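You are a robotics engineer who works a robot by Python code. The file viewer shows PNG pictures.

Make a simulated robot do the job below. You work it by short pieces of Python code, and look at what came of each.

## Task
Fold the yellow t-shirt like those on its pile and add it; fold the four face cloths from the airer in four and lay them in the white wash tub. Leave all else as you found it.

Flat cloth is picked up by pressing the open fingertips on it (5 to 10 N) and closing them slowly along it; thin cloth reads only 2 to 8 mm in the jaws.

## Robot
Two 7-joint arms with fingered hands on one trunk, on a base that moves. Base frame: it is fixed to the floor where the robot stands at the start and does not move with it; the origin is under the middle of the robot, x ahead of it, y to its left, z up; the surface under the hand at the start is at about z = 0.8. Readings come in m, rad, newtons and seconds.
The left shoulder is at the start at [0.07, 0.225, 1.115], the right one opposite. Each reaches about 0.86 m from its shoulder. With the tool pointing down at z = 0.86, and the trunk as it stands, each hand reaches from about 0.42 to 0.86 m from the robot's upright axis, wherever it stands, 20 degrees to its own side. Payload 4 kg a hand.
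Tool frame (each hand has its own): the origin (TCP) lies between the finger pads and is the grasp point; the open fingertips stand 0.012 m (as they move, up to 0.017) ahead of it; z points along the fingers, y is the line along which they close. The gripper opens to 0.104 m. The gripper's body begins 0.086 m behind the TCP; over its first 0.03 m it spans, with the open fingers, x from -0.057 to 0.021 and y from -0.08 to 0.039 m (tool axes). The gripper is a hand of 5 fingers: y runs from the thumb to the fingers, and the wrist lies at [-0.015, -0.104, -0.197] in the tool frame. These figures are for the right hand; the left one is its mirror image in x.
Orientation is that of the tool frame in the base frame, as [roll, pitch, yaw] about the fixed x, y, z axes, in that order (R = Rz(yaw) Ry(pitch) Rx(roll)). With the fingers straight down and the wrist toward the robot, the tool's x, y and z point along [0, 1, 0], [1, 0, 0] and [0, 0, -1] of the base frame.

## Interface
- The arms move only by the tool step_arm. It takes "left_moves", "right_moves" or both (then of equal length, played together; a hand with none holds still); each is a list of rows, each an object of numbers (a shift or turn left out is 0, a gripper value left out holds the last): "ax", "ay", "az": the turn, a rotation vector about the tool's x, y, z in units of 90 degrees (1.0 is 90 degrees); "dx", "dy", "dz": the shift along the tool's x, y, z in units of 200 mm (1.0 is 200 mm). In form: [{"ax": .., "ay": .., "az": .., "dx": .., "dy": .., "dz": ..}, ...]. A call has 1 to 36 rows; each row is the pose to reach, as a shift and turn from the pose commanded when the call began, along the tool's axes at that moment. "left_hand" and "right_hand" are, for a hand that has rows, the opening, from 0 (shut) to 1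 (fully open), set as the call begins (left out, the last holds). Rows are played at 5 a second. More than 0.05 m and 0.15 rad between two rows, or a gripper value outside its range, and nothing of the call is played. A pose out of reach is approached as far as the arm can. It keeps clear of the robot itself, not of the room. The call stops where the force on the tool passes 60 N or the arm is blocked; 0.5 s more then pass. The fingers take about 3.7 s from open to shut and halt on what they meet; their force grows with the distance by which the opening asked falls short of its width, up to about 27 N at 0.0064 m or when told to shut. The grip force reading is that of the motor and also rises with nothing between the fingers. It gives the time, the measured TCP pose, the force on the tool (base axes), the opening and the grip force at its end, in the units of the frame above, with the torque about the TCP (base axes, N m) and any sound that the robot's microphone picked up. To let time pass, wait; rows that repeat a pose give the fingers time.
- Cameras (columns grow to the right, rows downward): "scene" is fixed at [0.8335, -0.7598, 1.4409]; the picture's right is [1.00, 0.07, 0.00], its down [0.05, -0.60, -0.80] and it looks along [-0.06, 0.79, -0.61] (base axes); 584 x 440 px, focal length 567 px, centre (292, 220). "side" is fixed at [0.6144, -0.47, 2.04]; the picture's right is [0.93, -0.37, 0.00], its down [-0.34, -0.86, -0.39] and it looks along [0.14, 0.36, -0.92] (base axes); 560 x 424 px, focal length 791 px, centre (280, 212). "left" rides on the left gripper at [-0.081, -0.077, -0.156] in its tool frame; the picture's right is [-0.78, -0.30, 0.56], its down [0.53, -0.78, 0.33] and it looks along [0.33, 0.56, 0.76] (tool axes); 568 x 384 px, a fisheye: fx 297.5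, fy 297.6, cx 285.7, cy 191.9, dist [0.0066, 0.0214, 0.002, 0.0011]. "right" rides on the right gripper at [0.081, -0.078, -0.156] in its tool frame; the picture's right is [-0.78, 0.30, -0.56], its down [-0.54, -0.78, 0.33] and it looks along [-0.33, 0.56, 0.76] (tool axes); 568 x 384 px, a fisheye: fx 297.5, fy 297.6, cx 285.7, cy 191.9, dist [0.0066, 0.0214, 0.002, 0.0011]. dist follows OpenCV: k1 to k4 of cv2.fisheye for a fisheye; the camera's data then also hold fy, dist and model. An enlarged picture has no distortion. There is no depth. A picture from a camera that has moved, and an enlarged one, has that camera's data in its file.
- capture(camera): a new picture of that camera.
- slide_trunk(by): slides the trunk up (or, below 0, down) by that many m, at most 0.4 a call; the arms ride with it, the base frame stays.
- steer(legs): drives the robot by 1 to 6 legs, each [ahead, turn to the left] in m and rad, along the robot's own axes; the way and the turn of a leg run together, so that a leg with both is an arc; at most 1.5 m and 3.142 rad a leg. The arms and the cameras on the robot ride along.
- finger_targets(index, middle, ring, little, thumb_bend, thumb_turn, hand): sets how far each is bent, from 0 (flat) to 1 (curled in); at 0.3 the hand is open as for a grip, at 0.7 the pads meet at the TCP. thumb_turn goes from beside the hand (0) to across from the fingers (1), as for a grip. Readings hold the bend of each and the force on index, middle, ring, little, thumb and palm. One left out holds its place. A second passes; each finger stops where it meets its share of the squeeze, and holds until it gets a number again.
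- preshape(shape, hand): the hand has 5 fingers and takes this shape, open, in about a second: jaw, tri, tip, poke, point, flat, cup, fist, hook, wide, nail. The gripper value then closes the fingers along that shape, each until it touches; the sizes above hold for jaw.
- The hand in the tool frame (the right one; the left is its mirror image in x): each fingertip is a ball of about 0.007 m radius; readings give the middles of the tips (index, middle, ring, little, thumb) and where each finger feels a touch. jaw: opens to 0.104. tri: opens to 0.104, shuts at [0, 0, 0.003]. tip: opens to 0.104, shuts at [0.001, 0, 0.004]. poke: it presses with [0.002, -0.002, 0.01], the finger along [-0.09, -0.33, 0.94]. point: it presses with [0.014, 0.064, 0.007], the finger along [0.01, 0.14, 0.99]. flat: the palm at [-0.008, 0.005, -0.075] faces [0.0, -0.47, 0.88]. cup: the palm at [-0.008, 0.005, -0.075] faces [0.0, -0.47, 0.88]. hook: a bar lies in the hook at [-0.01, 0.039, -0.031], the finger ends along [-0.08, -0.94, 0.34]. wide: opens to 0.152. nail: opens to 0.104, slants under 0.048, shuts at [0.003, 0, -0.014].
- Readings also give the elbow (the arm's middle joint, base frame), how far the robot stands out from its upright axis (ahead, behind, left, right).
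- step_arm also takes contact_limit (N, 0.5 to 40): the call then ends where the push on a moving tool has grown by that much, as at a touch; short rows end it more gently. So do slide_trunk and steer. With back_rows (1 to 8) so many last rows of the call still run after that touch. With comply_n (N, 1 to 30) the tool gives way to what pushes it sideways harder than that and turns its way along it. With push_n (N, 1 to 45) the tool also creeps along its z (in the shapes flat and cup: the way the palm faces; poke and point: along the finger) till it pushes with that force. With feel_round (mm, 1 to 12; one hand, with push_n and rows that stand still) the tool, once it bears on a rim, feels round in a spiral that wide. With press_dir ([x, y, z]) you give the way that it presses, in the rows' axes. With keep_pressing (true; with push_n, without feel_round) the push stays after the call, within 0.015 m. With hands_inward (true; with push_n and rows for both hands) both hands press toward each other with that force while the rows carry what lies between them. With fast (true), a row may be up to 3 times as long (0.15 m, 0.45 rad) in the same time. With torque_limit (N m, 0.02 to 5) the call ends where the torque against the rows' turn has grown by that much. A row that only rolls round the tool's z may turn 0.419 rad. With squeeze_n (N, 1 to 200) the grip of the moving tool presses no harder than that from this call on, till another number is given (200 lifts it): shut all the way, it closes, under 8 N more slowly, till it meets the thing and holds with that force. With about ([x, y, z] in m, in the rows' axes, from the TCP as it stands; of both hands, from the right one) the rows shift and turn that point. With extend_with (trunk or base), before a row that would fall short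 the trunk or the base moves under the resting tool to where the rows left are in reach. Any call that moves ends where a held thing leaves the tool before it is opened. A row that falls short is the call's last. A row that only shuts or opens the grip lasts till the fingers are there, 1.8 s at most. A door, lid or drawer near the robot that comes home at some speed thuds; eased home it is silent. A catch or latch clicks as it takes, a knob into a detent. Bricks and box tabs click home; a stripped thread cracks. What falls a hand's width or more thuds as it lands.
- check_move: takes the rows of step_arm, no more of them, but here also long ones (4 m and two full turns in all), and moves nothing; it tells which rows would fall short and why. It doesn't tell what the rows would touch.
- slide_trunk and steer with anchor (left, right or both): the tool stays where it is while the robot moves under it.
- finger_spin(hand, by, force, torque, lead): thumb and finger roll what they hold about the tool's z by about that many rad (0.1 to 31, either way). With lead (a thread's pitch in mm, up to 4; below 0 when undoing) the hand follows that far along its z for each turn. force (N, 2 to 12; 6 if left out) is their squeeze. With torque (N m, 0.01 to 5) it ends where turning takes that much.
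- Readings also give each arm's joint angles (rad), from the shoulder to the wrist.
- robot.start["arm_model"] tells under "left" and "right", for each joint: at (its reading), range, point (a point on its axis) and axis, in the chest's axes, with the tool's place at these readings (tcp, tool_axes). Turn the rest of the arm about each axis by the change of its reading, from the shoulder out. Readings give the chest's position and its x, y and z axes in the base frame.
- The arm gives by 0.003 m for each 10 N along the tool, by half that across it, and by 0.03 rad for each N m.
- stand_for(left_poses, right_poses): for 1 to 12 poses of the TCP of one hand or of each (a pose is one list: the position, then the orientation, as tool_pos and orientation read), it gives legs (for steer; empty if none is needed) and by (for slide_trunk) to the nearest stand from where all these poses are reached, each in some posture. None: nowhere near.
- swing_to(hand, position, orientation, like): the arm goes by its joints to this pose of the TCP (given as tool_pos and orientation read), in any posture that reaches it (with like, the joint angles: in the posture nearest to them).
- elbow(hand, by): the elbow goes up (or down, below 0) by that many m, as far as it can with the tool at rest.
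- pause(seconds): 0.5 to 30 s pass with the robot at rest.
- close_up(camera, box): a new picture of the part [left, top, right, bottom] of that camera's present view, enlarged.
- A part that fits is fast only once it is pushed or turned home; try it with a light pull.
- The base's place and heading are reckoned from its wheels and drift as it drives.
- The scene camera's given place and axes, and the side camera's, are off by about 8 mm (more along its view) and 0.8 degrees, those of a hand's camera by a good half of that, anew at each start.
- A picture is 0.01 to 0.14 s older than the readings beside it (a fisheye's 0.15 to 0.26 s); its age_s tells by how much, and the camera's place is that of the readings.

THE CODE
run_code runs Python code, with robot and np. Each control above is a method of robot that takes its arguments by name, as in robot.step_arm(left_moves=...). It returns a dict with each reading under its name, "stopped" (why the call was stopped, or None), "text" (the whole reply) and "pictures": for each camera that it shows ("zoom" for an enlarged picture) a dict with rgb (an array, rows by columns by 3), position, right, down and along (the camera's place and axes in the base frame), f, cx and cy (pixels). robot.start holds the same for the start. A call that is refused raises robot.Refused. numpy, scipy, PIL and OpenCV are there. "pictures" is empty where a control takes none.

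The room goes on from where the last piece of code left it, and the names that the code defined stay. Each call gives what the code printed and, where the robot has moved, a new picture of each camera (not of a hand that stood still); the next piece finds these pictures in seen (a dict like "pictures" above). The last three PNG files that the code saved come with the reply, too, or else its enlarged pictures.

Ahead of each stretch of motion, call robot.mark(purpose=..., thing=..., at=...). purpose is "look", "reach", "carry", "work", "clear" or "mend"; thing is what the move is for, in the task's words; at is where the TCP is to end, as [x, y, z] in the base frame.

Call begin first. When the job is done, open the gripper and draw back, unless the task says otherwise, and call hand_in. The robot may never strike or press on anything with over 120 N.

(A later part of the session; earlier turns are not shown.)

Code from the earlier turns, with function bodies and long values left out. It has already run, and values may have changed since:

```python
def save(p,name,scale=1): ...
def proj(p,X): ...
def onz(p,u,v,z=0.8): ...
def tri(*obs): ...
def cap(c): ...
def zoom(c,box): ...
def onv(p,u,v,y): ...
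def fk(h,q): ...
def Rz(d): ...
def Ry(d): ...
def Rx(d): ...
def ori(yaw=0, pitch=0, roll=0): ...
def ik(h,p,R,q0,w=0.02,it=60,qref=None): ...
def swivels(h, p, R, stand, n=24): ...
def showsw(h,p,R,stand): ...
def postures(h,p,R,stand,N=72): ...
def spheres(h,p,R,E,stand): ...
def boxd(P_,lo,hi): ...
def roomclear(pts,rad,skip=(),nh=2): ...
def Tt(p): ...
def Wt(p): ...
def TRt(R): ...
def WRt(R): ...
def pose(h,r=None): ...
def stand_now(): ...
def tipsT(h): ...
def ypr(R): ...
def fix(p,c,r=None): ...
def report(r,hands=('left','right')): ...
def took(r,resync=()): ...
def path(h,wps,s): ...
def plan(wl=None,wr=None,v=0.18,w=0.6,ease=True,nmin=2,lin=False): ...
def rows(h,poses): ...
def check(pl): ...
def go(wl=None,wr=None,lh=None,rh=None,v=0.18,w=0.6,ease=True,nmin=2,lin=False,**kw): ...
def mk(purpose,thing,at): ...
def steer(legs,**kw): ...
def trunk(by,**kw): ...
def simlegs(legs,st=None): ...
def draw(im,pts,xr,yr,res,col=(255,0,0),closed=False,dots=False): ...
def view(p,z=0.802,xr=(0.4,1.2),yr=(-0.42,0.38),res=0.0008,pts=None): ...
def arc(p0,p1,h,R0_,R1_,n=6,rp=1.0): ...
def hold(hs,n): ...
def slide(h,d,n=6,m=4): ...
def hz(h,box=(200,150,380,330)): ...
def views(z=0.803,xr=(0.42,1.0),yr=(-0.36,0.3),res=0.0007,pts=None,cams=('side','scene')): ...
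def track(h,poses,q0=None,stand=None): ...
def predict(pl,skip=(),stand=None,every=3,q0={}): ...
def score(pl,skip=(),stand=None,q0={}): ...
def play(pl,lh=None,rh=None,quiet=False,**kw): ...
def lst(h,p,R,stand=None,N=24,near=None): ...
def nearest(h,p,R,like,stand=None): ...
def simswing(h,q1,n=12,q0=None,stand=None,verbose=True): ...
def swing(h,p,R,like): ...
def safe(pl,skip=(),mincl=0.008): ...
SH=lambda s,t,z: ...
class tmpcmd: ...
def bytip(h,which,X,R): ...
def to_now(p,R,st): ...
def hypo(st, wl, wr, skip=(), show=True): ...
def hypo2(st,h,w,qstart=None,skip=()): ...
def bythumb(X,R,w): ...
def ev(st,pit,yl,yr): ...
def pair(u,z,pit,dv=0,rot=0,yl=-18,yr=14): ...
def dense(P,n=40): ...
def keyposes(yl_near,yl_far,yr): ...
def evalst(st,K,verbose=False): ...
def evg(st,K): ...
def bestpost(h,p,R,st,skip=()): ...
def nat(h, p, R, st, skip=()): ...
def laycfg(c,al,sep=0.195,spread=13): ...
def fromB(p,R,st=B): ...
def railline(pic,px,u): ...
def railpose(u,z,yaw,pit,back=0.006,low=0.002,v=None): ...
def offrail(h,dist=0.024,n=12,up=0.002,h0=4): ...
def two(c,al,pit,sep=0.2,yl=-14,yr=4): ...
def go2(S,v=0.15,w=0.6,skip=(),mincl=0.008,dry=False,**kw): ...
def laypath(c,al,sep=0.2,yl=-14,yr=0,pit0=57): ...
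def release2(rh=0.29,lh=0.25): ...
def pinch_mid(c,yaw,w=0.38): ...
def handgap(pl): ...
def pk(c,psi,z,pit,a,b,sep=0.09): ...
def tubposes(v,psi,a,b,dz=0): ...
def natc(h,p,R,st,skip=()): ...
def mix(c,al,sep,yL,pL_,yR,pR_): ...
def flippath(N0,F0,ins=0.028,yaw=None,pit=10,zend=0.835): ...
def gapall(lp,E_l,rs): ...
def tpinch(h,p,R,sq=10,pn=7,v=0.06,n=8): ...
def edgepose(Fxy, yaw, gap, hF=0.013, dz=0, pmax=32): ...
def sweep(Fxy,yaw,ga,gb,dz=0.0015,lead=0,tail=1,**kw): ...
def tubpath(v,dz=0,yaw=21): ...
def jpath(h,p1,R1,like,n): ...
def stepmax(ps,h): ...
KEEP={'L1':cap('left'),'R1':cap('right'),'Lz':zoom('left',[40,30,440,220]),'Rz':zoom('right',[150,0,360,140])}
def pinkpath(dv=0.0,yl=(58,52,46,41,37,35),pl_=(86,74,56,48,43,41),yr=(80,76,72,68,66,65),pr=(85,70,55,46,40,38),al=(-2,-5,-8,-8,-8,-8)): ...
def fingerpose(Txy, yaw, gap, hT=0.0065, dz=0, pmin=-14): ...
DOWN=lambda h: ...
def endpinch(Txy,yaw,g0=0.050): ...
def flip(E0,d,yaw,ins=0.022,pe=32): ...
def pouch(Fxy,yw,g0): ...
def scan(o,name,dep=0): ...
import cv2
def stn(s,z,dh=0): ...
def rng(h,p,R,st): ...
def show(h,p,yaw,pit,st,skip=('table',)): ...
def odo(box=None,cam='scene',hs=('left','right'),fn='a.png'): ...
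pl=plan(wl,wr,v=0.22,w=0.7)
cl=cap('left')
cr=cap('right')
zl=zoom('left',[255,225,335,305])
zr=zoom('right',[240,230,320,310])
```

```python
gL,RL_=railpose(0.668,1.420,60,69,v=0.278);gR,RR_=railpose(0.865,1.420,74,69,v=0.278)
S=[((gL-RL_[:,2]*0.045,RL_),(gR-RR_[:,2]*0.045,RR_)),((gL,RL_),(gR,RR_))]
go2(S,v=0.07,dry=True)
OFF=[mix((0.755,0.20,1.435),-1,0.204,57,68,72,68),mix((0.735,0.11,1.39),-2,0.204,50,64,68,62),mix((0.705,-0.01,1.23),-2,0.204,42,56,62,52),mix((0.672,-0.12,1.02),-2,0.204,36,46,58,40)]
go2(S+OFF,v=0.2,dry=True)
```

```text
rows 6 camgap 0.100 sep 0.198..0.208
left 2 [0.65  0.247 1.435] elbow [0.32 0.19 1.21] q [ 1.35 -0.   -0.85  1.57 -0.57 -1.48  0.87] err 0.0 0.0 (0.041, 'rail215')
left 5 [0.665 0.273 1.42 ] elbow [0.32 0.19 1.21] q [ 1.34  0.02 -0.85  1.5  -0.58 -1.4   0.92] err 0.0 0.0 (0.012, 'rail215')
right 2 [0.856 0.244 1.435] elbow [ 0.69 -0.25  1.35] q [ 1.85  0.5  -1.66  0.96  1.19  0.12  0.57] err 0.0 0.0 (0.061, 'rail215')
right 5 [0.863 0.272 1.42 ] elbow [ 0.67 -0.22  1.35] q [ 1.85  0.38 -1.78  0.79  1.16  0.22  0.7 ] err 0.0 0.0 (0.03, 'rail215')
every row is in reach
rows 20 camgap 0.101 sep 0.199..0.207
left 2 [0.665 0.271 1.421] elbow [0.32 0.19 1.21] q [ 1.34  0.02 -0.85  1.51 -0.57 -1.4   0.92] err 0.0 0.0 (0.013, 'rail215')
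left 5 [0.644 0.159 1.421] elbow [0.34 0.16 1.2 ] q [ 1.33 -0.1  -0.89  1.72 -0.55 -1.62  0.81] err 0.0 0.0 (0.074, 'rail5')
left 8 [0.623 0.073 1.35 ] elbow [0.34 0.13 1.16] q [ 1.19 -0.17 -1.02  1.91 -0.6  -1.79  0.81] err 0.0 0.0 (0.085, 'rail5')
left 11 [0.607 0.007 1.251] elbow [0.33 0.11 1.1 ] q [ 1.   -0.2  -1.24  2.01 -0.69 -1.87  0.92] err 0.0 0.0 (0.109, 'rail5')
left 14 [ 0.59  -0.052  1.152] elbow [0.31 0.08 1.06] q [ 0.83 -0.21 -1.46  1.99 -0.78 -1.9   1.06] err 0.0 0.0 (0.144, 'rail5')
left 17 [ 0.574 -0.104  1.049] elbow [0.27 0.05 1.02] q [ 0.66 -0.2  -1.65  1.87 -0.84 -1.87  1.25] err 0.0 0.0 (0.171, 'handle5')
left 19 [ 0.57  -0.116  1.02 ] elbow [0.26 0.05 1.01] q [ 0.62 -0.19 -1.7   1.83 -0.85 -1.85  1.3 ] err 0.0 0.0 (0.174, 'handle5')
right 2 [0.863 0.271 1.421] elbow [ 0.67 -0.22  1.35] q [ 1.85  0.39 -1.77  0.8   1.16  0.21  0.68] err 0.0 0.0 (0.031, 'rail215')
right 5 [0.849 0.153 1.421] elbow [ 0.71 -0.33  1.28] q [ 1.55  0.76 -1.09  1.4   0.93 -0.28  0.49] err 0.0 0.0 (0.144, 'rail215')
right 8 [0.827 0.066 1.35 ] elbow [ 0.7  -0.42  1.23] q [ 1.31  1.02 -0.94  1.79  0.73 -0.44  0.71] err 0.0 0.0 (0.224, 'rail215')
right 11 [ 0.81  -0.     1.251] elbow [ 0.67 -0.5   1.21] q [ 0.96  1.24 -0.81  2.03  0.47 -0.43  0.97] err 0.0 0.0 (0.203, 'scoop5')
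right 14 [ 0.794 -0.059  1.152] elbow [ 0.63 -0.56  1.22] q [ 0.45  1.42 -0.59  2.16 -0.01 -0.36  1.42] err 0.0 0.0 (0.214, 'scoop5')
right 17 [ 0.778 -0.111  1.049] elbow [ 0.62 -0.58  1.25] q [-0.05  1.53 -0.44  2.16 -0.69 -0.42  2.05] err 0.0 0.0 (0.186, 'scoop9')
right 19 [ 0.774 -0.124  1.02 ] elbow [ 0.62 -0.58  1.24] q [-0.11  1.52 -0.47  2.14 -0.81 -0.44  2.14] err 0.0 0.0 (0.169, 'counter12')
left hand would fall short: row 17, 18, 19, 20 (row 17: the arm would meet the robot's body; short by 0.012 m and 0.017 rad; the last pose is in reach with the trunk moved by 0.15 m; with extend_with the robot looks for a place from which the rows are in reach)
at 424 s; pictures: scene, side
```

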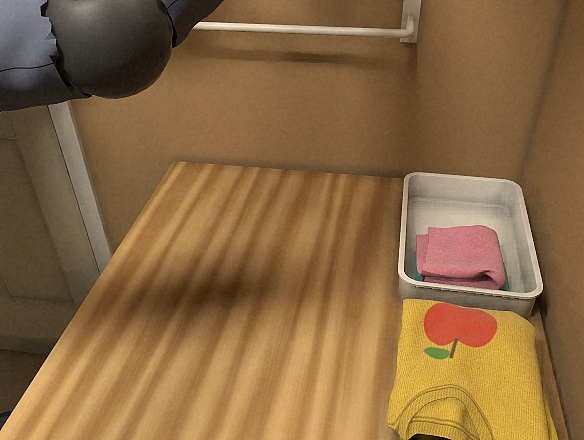

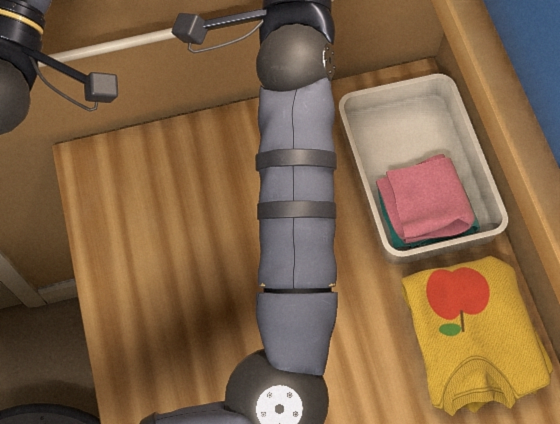

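```python
r=took(robot.elbow(hand='right',by=-0.08),('right',));report(r,('right',))
r=go2(S,v=0.07,mincl=0.005)
assert not r['stopped']
cl=cap('left');save(cl['rgb'],'a.png',2)
r=play({'left':offrail('left'),'right':offrail('right')},lh=0,rh=0,squeeze_n=10)
```

```text
t 425.3 stopped: None stand [ 0.176 -0.231 43.163  1.27 ]
  right [0.8426 0.2178 1.4352] ypr [73.8 68.8  0.2] F [ 1.8 -3.2  0.4] w 0.0419 gf 0.0 ff [0.0, 0.0, 0.2, 0.1, 0.0, 0.0] elbow [ 0.687 -0.229  1.23 ] q [ 1.39  0.42 -0.65  1.15  1.2  -0.39 -0.19]
rows 6 camgap 0.100 sep 0.198..0.208
{'left': ((0.012, 'rail215'), 'err 0.000', 'dq 0.04', 'lim 0.38', array([0.32, 0.2 , 1.21]), array([ 1.34,  0.01, -0.85,  1.5 , -0.58, -1.4 ,  0.92])), 'right': ((0.03, 'rail215'), 'err 0.000', 'dq 0.13', 'lim 0.63', array([ 0.66, -0.17,  1.25]), array([ 1.46,  0.23, -0.59,  0.8 ,  1.57, -0.35, -0.74]))}
t 426.9 stopped: None stand [ 0.176 -0.232 43.163  1.27 ]
  left [0.664  0.2733 1.42  ] ypr [60.2 69.   0.1] F [1.9 1.6 3.6] w 0.0407 gf 0.1 ff [0.0, 0.1, 0.1, 0.1, 0.0, 0.1] elbow [0.318 0.193 1.204] q [ 1.33  0.01 -0.84  1.5  -0.59 -1.39  0.91]
  right [0.8632 0.2713 1.4208] ypr [74.3 69.2 -0.2] F [-1.  -2.3 -0.3] w 0.042 gf 0.0 ff [0.0, 0.0, 0.0, 0.0, 0.0, 0.0] elbow [ 0.66  -0.172  1.25 ] q [ 1.46  0.22 -0.58  0.79  1.59 -0.36 -0.77]
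  extra {"left joints allow a turn about the tool's z of": [3.142, -1.047], "right joints allow a turn about the tool's z of": [0.0, 0.0]}
t 432.9 stopped: None stand [ 0.176 -0.232 43.158  1.27 ]
  left [0.6532 0.2547 1.4306] ypr [60.1 69.   0.2] F [3.2 2.4 2.1] w 0.0108 gf 10.3 ff [0.0, 0.1, 0.0, 0.1, 0.0, 0.0] elbow [0.32  0.193 1.21 ] q [ 1.35  0.   -0.85  1.56 -0.57 -1.46  0.88]
  right [0.8571 0.2506 1.4313] ypr [74.3 69.1 -0.2] F [-0.3 -0.3 -2.8] w 0.006 gf 10.2 ff [0.1, 0.0, 0.0, 0.1, 0.1, 0.0] elbow [ 0.673 -0.196  1.246] q [ 1.44  0.31 -0.64  0.93  1.46 -0.35 -0.54]
  extra {"left joints allow a turn about the tool's z of": [3.316, -0.873], "right joints allow a turn about the tool's z of": [0.0, 0.0]}
at 433 s; pictures: scene, right, left, side, a.png
```

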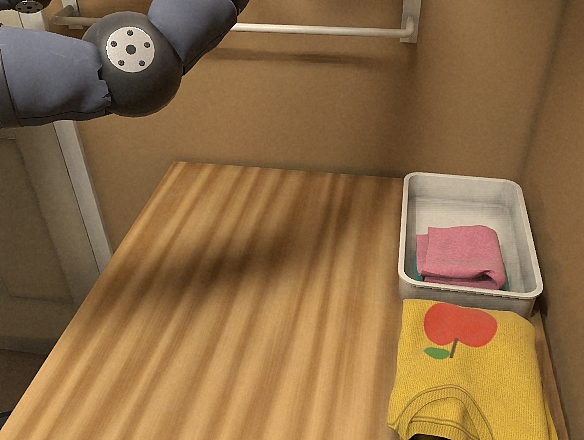

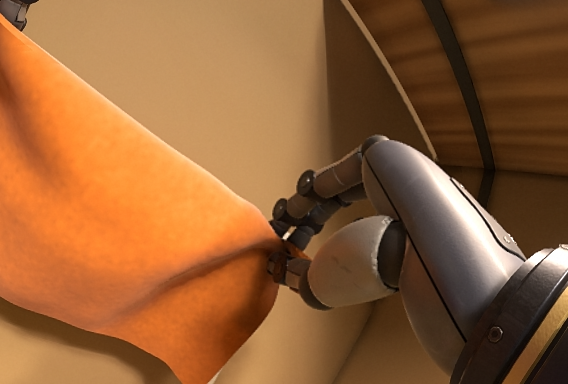

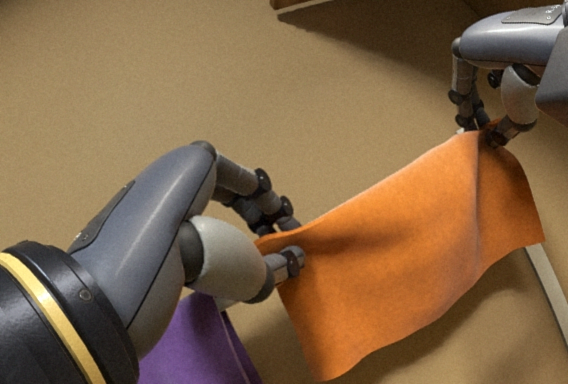

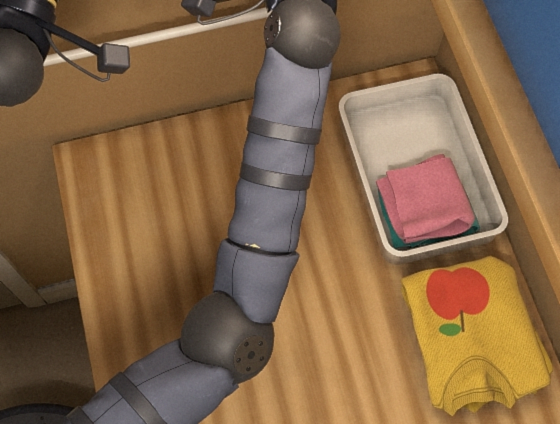

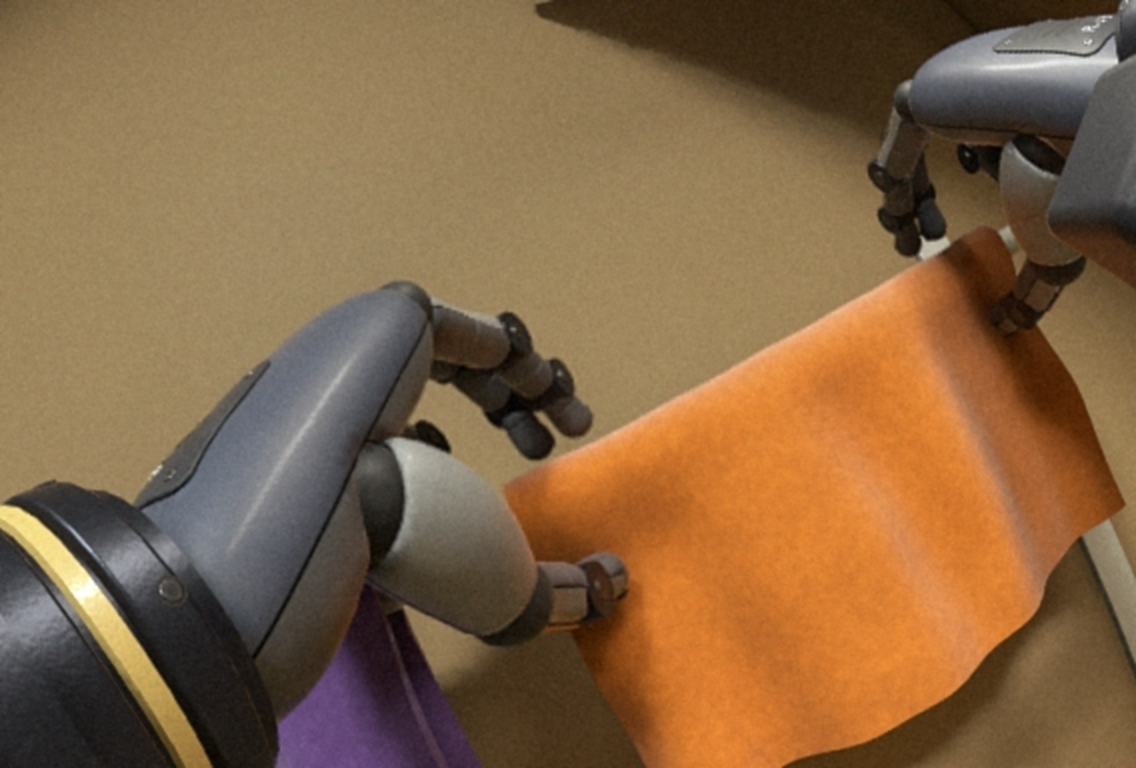

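```python
D=0.135;hv=np.r_[Rz(stand_now()[2])[:2,0],0]*D;print(np.array(stand_now()[:2])+hv[:2])
for yl,cv in((30,-0.005),(34,-0.005),(30,0.01)):
    carry=mix(np.array([0.762,cv,1.0])-hv,-4,0.204,yl,44,58,40)
    OFF=[mix((0.752,0.195,1.44),-1,0.204,57,68,72,68),mix((0.73,0.105,1.39),-3,0.204,49,63,68,62),mix((0.70,0.0,1.22),-4,0.204,38,54,62,52),carry]
    pl=plan([a for a,b in OFF],[b for a,b in OFF],v=0.2)
    print(yl,cv,len(pl['left']),handgap(pl),score(pl));print(robot.check_move(left_moves=rows('left',pl['left']),right_moves=rows('right',pl['right']))['text'].split('\n')[0][:150])
```

```text
[ 0.27478893 -0.1393797 ]
30 -0.005 18 0.053 {'left': ((0.04, 'rail215'), 'err 0.000', 'dq 0.09', 'lim 0.20', array([0.23, 0.08, 1.  ]), array([ 0.6 , -0.03, -1.66,  1.94, -0.81, -1.69,  1.3 ])), 'right': ((0.061, 'rail215'), 'err 0.000', 'dq 0.22', 'lim 0.35', array([ 0.54, -0.57,  1.09]), array([-0.3 ,  0.97,  0.  ,  2.12,  0.3 , -0.32,  0.63]))}
left hand would fall short: row 17, 18 (row 17: the arm would meet the robot's body; short by 0.019 m and 0.017 rad; the last pose is in reach with th
34 -0.005 18 0.053 {'left': ((0.04, 'rail215'), 'err 0.000', 'dq 0.09', 'lim 0.19', array([0.24, 0.07, 1.  ]), array([ 0.59, -0.08, -1.66,  1.9 , -0.84, -1.75,  1.3 ])), 'right': ((0.061, 'rail215'), 'err 0.000', 'dq 0.22', 'lim 0.35', array([ 0.54, -0.57,  1.09]), array([-0.3 ,  0.97,  0.  ,  2.12,  0.3 , -0.32,  0.63]))}
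left hand would fall short: row 16, 17, 18 (row 16: the arm would meet the robot's body; short by 0.006 m and 0.0 rad; the last pose is in reach with 
30 0.01 18 0.053 {'left': ((0.04, 'rail215'), 'err 0.000', 'dq 0.09', 'lim 0.19', array([0.22, 0.1 , 1.  ]), array([ 0.61,  0.01, -1.63,  1.97, -0.8 , -1.66,  1.3 ])), 'right': ((0.061, 'rail215'), 'err 0.000', 'dq 0.21', 'lim 0.36', array([ 0.55, -0.56,  1.08]), array([-0.22,  0.95, -0.06,  2.11,  0.29, -0.36,  0.62]))}
every row is in reach
at 435 s; pictures: scene, side
```

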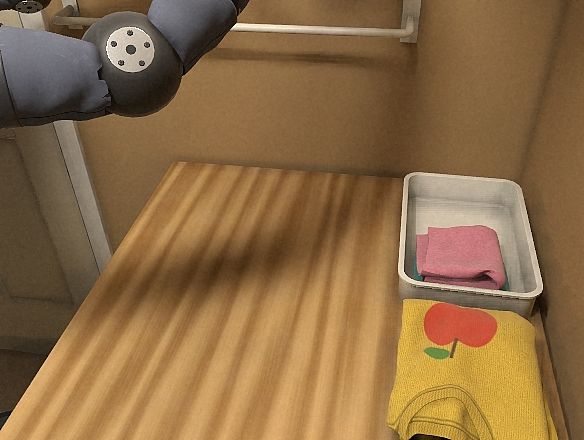

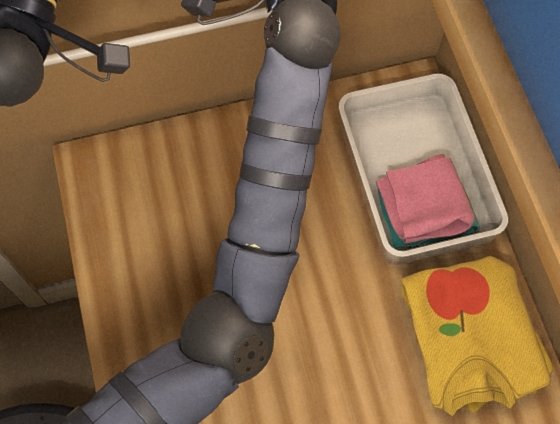

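```python
for yl,pit,cv in((32,32,-0.005),(38,30,0.0),(36,34,0.01),(40,26,0.01)):
    carry=mix(np.array([0.764,cv,0.985])-hv,-4,0.204,yl,pit,60,34)
    OFF=[mix((0.752,0.195,1.44),-1,0.204,57,68,72,68),mix((0.73,0.105,1.39),-3,0.204,49,63,68,62),mix((0.70,0.0,1.22),-4,0.204,38,52,62,52),carry]
    td=mix(np.array([0.764,cv+0.005,0.925])-hv,-4,0.204,yl,pit-2,60,32)
    pl=plan([a for a,b in OFF+[td]],[b for a,b in OFF+[td]],v=0.2)
    print(yl,pit,cv,len(pl['left']),handgap(pl),score(pl));print(robot.check_move(left_moves=rows('left',pl['left']),right_moves=rows('right',pl['right']))['text'].split('\n')[0][:150])
```

```text
32 32 -0.005 20 0.053 {'left': ((0.04, 'rail215'), 'err 0.000', 'dq 0.09', 'lim 0.15', array([0.21, 0.07, 0.98]), array([ 0.52, -0.03, -1.57,  1.83, -0.63, -1.62,  1.32])), 'right': ((0.061, 'rail215'), 'err 0.000', 'dq 0.21', 'lim 0.34', array([ 0.56, -0.56,  1.08]), array([-0.17,  0.99, -0.23,  1.96,  0.35, -0.3 ,  0.56]))}
every row is in reach
38 30 0.0 20 0.053 {'left': ((0.04, 'rail215'), 'err 0.000', 'dq 0.09', 'lim 0.11', array([0.22, 0.05, 0.98]), array([ 0.5 , -0.08, -1.53,  1.79, -0.63, -1.71,  1.33])), 'right': ((0.061, 'rail215'), 'err 0.000', 'dq 0.21', 'lim 0.35', array([ 0.56, -0.55,  1.08]), array([-0.14,  0.98, -0.24,  1.96,  0.35, -0.31,  0.56]))}
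every row is in reach
36 34 0.01 20 0.053 {'left': ((0.04, 'rail215'), 'err 0.000', 'dq 0.09', 'lim 0.14', array([0.21, 0.07, 0.98]), array([ 0.52, -0.03, -1.57,  1.81, -0.68, -1.66,  1.36])), 'right': ((0.061, 'rail215'), 'err 0.000', 'dq 0.21', 'lim 0.35', array([ 0.56, -0.54,  1.08]), array([-0.1 ,  0.96, -0.27,  1.95,  0.35, -0.33,  0.56]))}
every row is in reach
40 26 0.01 20 0.053 {'left': ((0.04, 'rail215'), 'err 0.000', 'dq 0.09', 'lim 0.09', array([0.22, 0.05, 0.98]), array([ 0.49, -0.08, -1.47,  1.79, -0.58, -1.72,  1.29])), 'right': ((0.061, 'rail215'), 'err 0.000', 'dq 0.21', 'lim 0.35', array([ 0.56, -0.54,  1.08]), array([-0.1 ,  0.96, -0.27,  1.95,  0.35, -0.33,  0.56]))}
every row is in reach
at 435 s; pictures: scene, side
```

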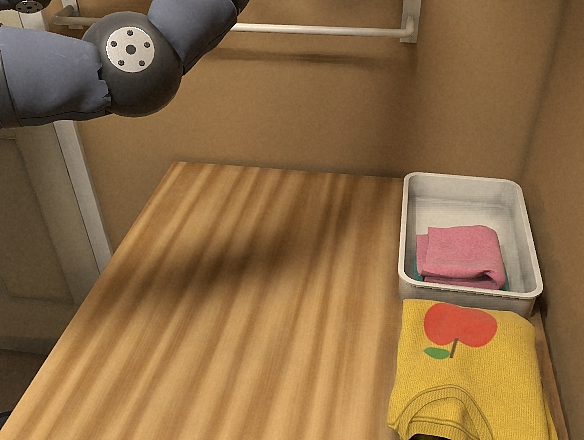

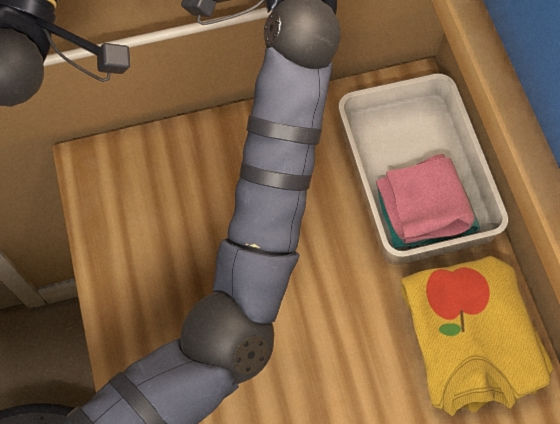

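```python
carry=mix(np.array([0.764,-0.003,0.985])-hv,-4,0.204,36,30,60,34)
OFF=[mix((0.752,0.195,1.44),-1,0.204,57,68,72,68),mix((0.73,0.105,1.39),-3,0.204,49,63,68,62),mix((0.70,0.0,1.22),-4,0.204,38,52,62,52),carry]
mk('carry','orange face cloth',carry[1][0]+hv)
r=go2(OFF,v=0.18)
assert not r['stopped'] and r['left_grip_force']>5
zl=zoom('left',[250,100,534,384]);save(zl['rgb'],'a.png',1.5)
```

```text
rows 21 camgap 0.105 sep 0.204..0.204
{'left': ((0.039, 'rail215'), 'err 0.000', 'dq 0.08', 'lim 0.14', array([0.24, 0.05, 0.99]), array([ 0.55, -0.12, -1.51,  1.9 , -0.63, -1.79,  1.21])), 'right': ((0.06, 'rail215'), 'err 0.000', 'dq 0.20', 'lim 0.37', array([ 0.57, -0.57,  1.11]), array([-0.21,  1.08, -0.1 ,  2.09,  0.42, -0.36,  0.61]))}
t 439.3 stopped: None stand [ 0.176 -0.232 43.163  1.27 ]
  left [ 0.5638 -0.0891  0.9853] ypr [36.3 30.1  0.2] F [0.3 0.9 1.8] w 0.0077 gf 10.0 ff [0.1, 0.0, 0.0, 0.1, 0.0, 0.1] elbow [0.252 0.064 1.005] q [ 0.62 -0.13 -1.56  1.9  -0.57 -1.84  1.27]
  right [ 0.7698 -0.1029  0.9843] ypr [60.1 34.4  0.1] F [-1.   0.8 -1.9] w 0.0056 gf 10.3 ff [0.0, 0.1, 0.0, 0.1, 0.0, 0.0] elbow [ 0.565 -0.568  1.105] q [-0.22  1.05 -0.09  2.08  0.46 -0.35  0.55]
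  extra {"left joints allow a turn about the tool's z of": [3.491, 0.0], "right joints allow a turn about the tool's z of": [1.92, -0.349]}
at 439 s; pictures: scene, right, left, side, a.png
```

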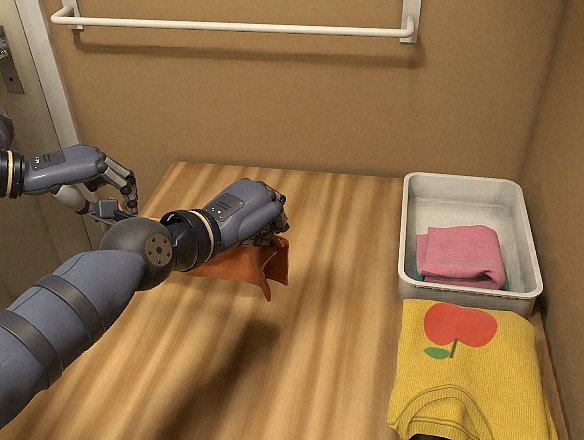

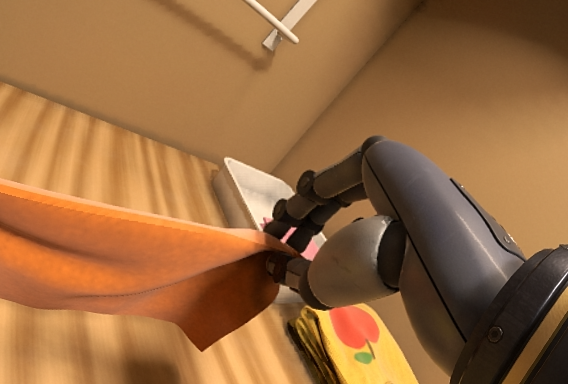

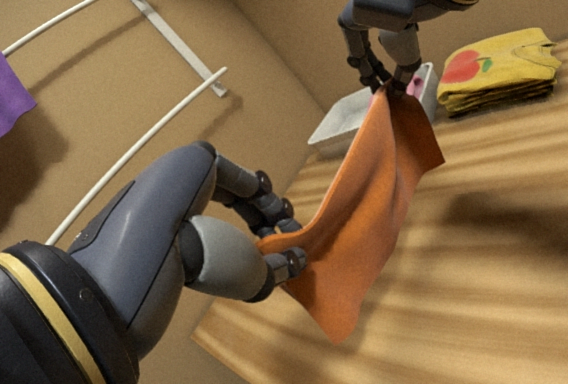

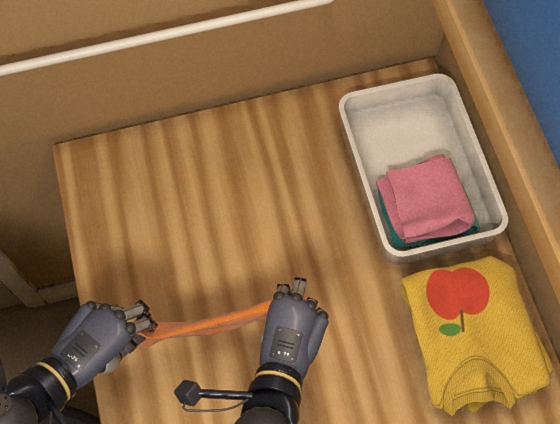

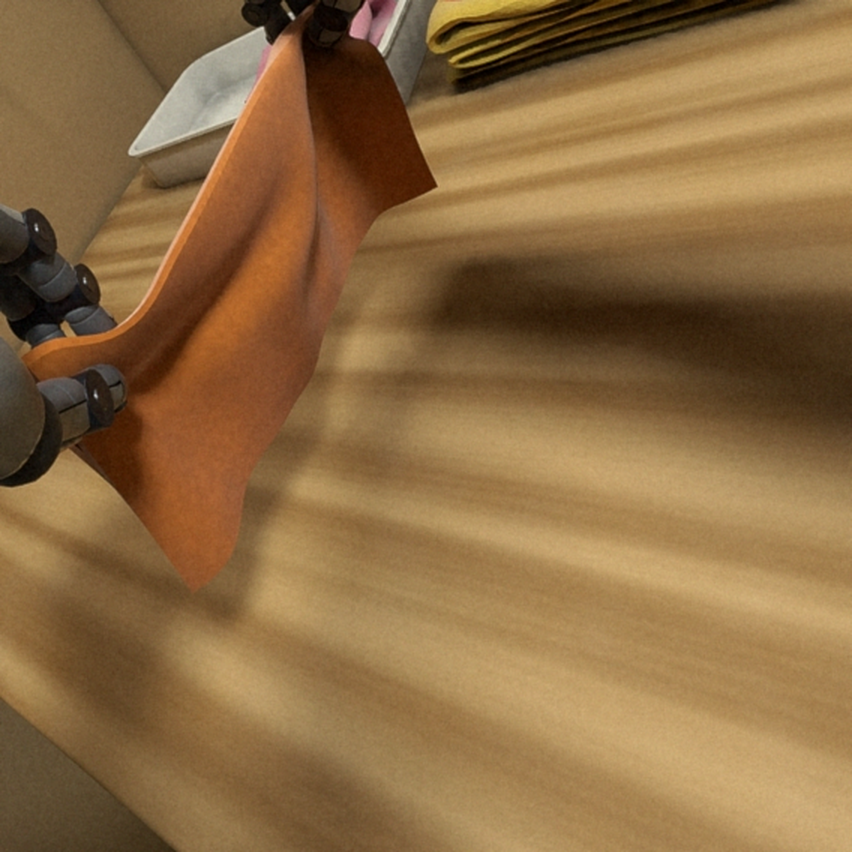

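```python
r=steer([[D,0]])
pL,pR=pose('left')[0],pose('right')[0];c0=(pL+pR)/2;print(c0)
z2=zoom('scene',[170,130,410,330]);save(z2['rgb'],'b.png',2)
LAY=[mix((0.764,c0[1]+dv,zz),-4,0.204,yl,p1,yr,p2) for dv,zz,yl,p1,yr,p2 in[(0.002,0.935,37,29,61,31),(0.035,0.90,41,27,63,28),(0.078,0.858,46,24,66,24),(0.115,0.830,49,22,68,22)]]
go2(LAY,v=0.10,dry=True,skip=('table',))
```

```text
t 441.6 stopped: None stand [ 0.278 -0.137 43.212  1.27 ]
  left [0.6651 0.0057 0.985 ] ypr [35.9 29.8  0. ] F [1.  0.3 0.9] w 0.0078 gf 10.2 ff [0.0, 0.1, 0.0, 0.0, 0.0, 0.0] elbow [0.351 0.16  1.005] q [ 0.62 -0.12 -1.55  1.91 -0.56 -1.83  1.26]
  right [ 0.8715 -0.008   0.984 ] ypr [60.2 34.  -0. ] F [-1.1 -1.8  0.4] w 0.0056 gf 9.7 ff [0.1, 0.0, 0.0, 0.0, 0.0, 0.1] elbow [ 0.668 -0.474  1.107] q [-0.22  1.06 -0.09  2.08  0.46 -0.36  0.55]
[ 0.7682889  -0.00113292  0.9845    ]
rows 12 camgap 0.113 sep 0.204..0.207
left 2 [0.662 0.007 0.945] elbow [0.34 0.16 1.  ] q [ 0.58 -0.09 -1.59  1.84 -0.59 -1.77  1.35] err 0.0 0.0 (0.085, 'rail4')
left 5 [0.662 0.044 0.897] elbow [0.32 0.17 0.99] q [ 0.55 -0.02 -1.56  1.75 -0.57 -1.7   1.44] err 0.0 0.0 (0.079, 'rail4')
left 8 [0.662 0.09  0.853] elbow [0.3  0.18 0.99] q [ 0.53  0.04 -1.5   1.65 -0.53 -1.63  1.52] err 0.0 0.0 (0.072, 'rail4')
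left 11 [0.662 0.121 0.83 ] elbow [0.3  0.19 0.99] q [ 0.53  0.07 -1.46  1.6  -0.49 -1.57  1.55] err 0.0 0.0 (0.064, 'handle4')
right 2 [ 0.866 -0.007  0.945] elbow [ 0.67 -0.47  1.09] q [-0.19  1.02 -0.18  2.02  0.44 -0.33  0.51] err 0.0 0.0 (0.085, 'scoop5')
right 5 [0.866 0.03  0.897] elbow [ 0.68 -0.43  1.07] q [ 0.05  0.95 -0.43  1.86  0.48 -0.35  0.43] err 0.0 0.0 (0.074, 'scoop5')
right 8 [0.866 0.076 0.853] elbow [ 0.7  -0.38  1.06] q [ 0.28  0.85 -0.67  1.67  0.57 -0.36  0.31] err 0.0 0.0 (0.066, 'tub15')
right 11 [0.866 0.107 0.83 ] elbow [ 0.71 -0.34  1.05] q [ 0.39  0.77 -0.78  1.55  0.62 -0.35  0.25] err 0.0 0.0 (0.051, 'tub15')
every row is in reach
at 442 s; pictures: scene, right, left, side, b.png
```

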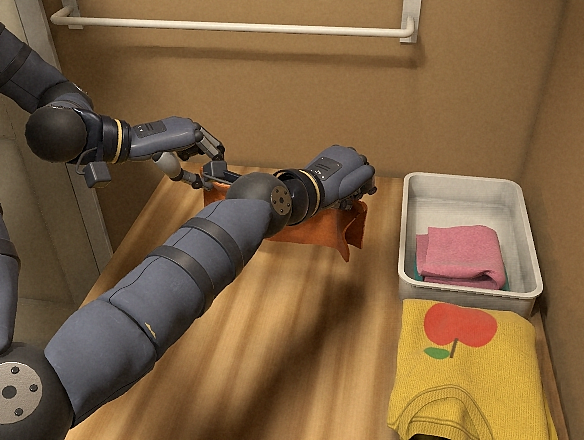

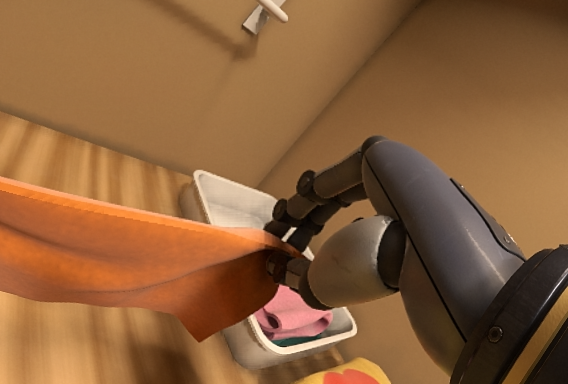

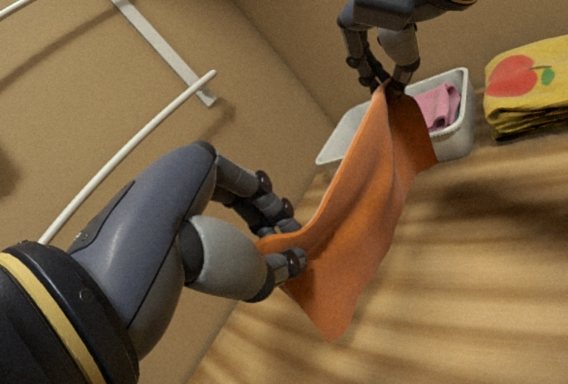

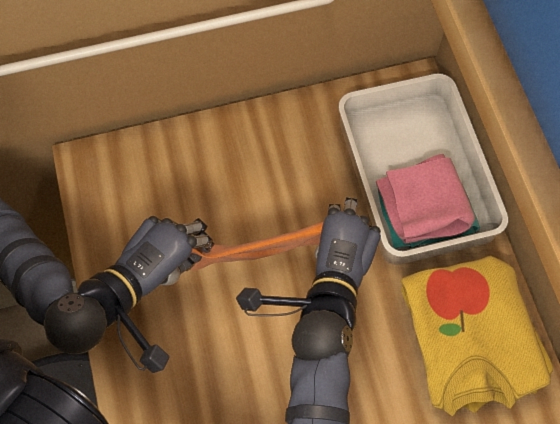

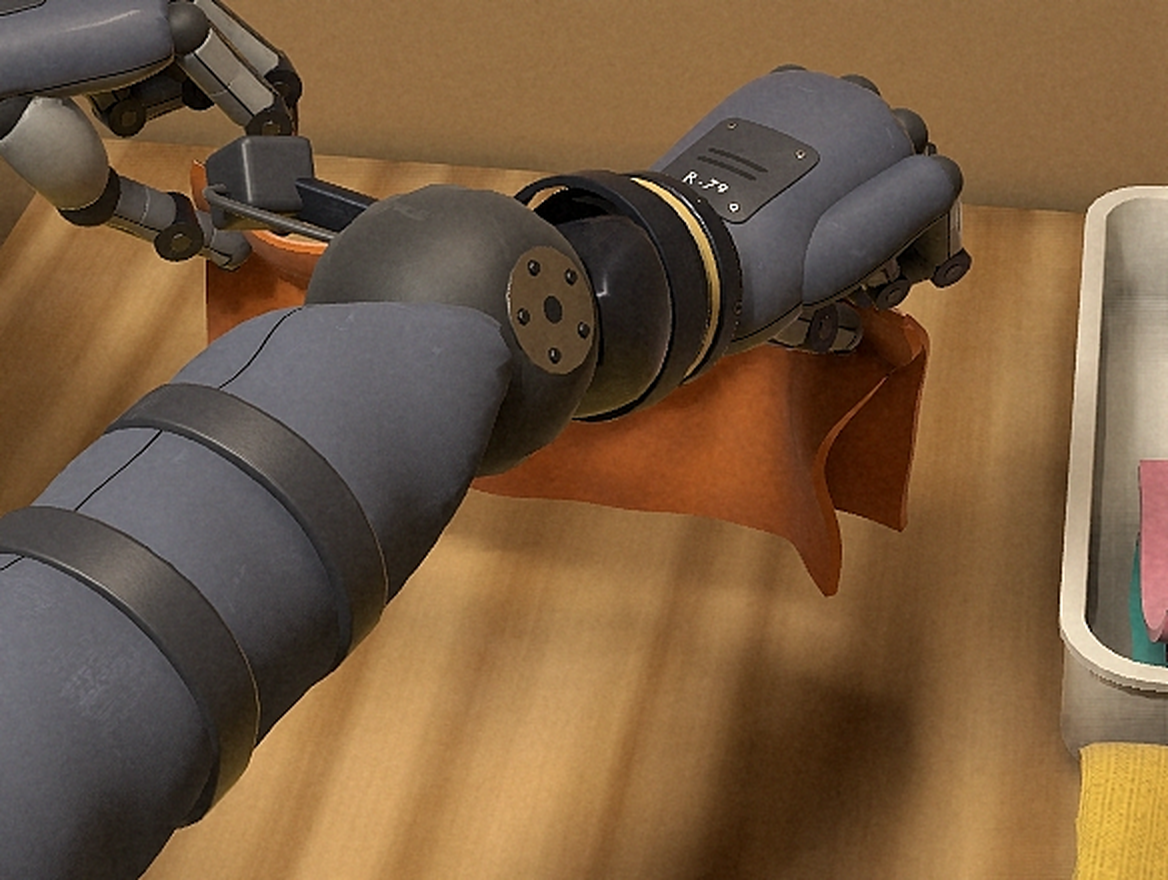

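```python
print(tri((z2,830/2,595/2),(cap('right'),196,343)))
mk('work','orange face cloth',LAY[-1][1][0])
r=go2(LAY,v=0.10,skip=('table',))
z=zoom('side',[150,140,390,340]);save(z['rgb'],'a.png',2)
z2=zoom('scene',[160,160,400,340]);save(z2['rgb'],'b.png',2)
```

```text
(array([ 0.86650403, -0.01580372,  0.86466695]), [0.0012, 0.0012])
rows 12 camgap 0.113 sep 0.204..0.207
{'left': ((0.064, 'handle4'), 'err 0.000', 'dq 0.04', 'lim 0.18', array([0.3 , 0.19, 0.99]), array([ 0.53,  0.07, -1.46,  1.6 , -0.49, -1.57,  1.55])), 'right': ((0.051, 'tub15'), 'err 0.000', 'dq 0.10', 'lim 0.44', array([ 0.71, -0.34,  1.05]), array([ 0.39,  0.77, -0.78,  1.55,  0.62, -0.35,  0.25]))}
t 447.3 stopped: None stand [ 0.277 -0.138 43.204  1.27 ]
  left [0.6616 0.1204 0.8304] ypr [48.7 22.2  0.1] F [-0.5  1.8  1.2] w 0.0069 gf 10.2 ff [0.0, 0.0, 0.1, 0.0, 0.0, 0.1] elbow [0.293 0.194 0.986] q [ 0.53  0.08 -1.46  1.6  -0.5  -1.56  1.54]
  right [0.8643 0.1064 0.8306] ypr [68.  22.2 -0.2] F [-1.4 -0.7 -1.7] w 0.0056 gf 10.0 ff [0.1, 0.0, 0.0, 0.0, 0.1, 0.0] elbow [ 0.709 -0.342  1.047] q [ 0.39  0.77 -0.77  1.55  0.62 -0.35  0.24]
  extra {"left joints allow a turn about the tool's z of": [1.92, -0.524], "right joints allow a turn about the tool's z of": [1.396, -0.175]}
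at 447 s; pictures: scene, right, left, side, a.png, b.png
```

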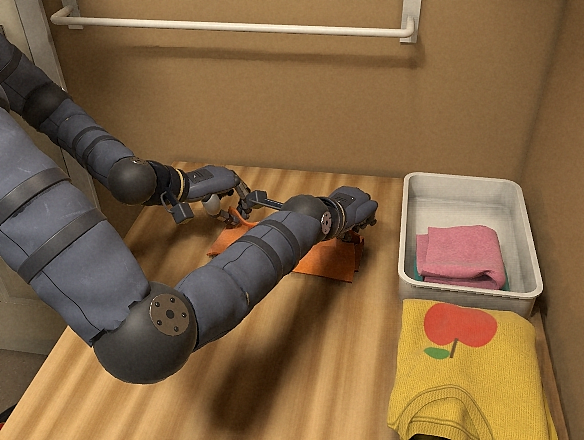

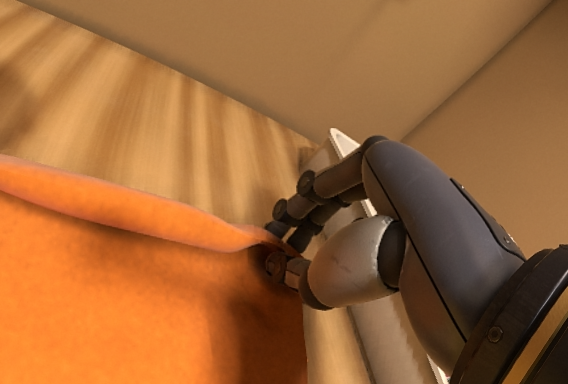

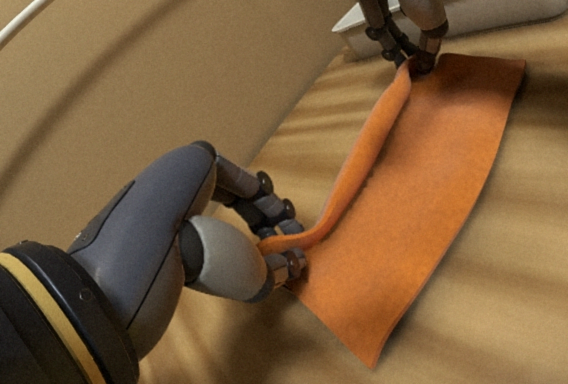

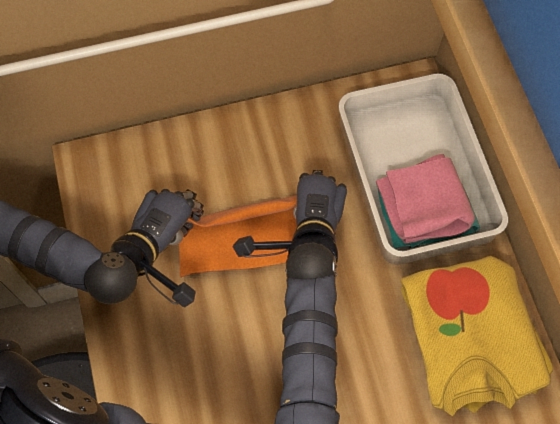

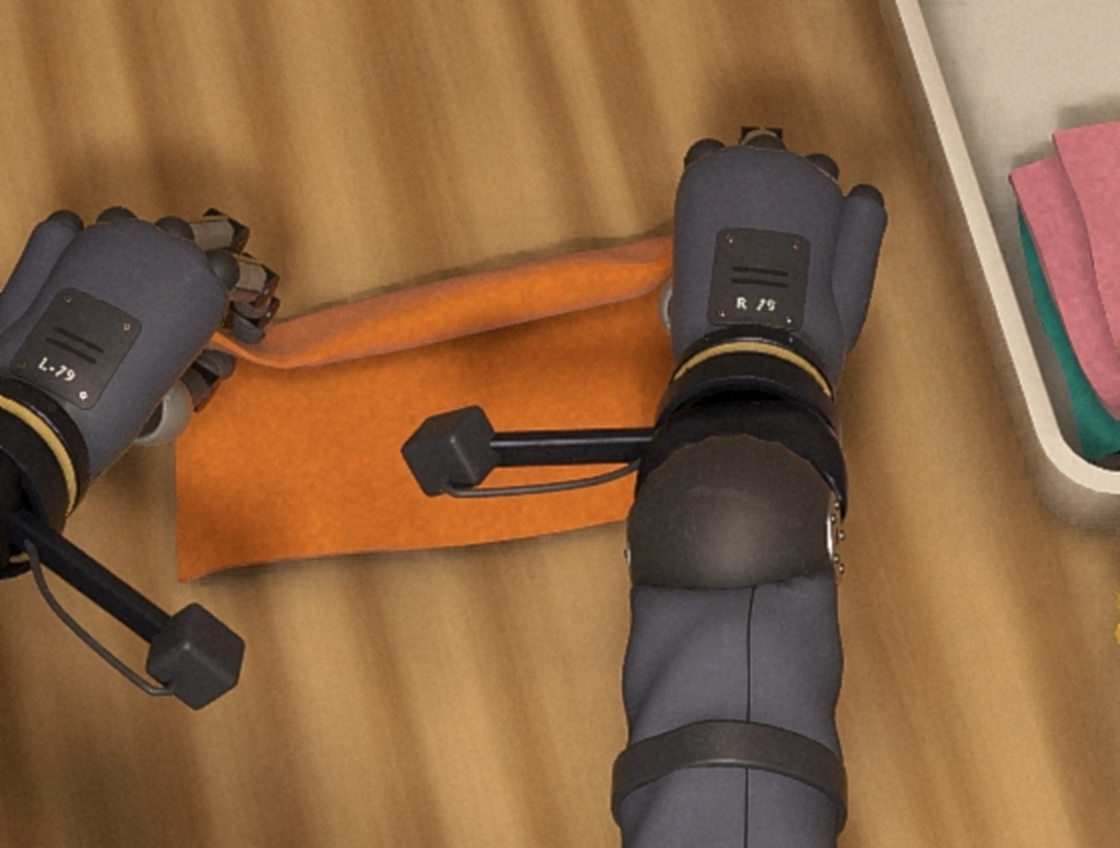

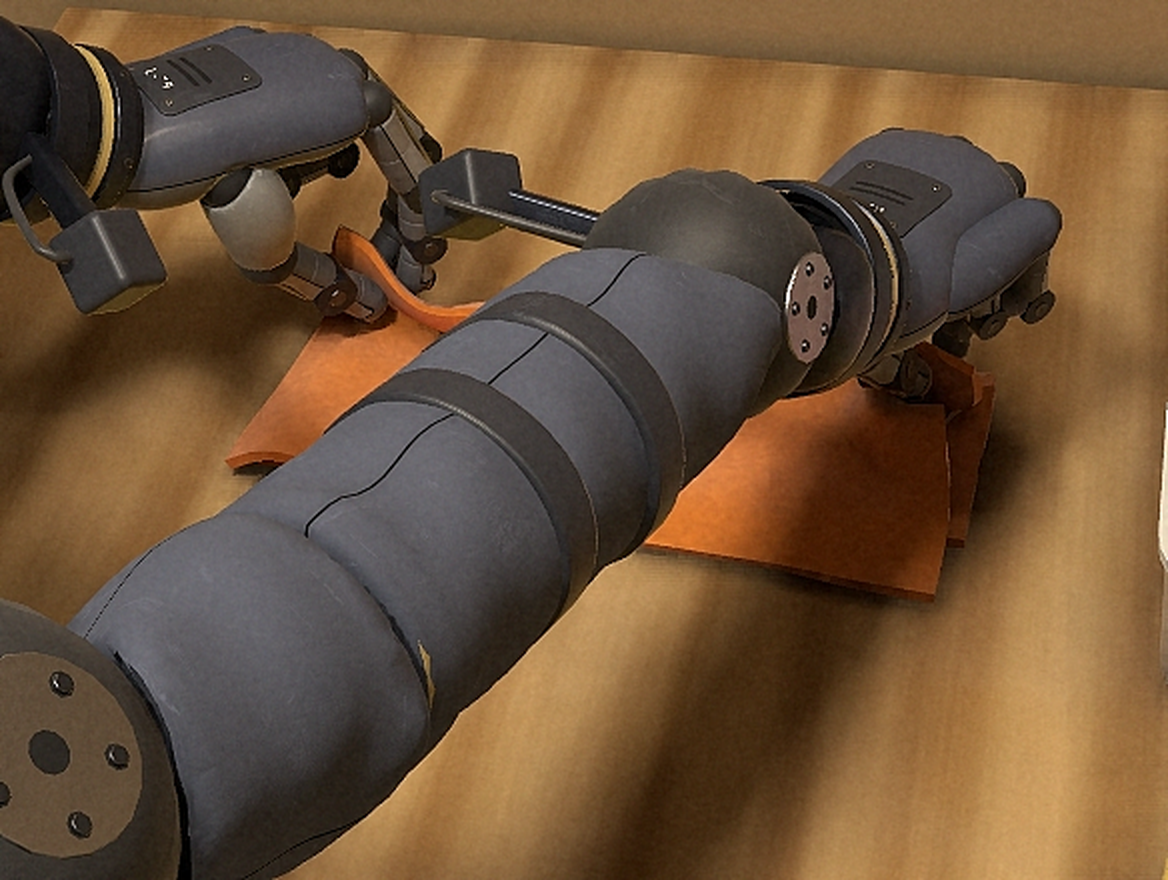

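```python
zl=zoom('left',[280,230,430,380]);save(zl['rgb'],'a.png',1.5)
zl2=zoom('left',[420,20,545,145]);save(zl2['rgb'],'b.png',1.5)
print('top R',onz(z2,935/2,600/2,0.803),'bot R',onz(z2,963/2,548/2,0.8),'top L',tri((z2,228/2,462/2),(z,180/2,580/2)))
```

```text
top R [0.87583861 0.01025728 0.803     ] bot R [0.88292669 0.04053286 0.8       ] top L (array([0.62121956, 0.03989528, 0.80515265]), [0.0004, 0.0004])
at 447 s; pictures: a.png, b.png
```

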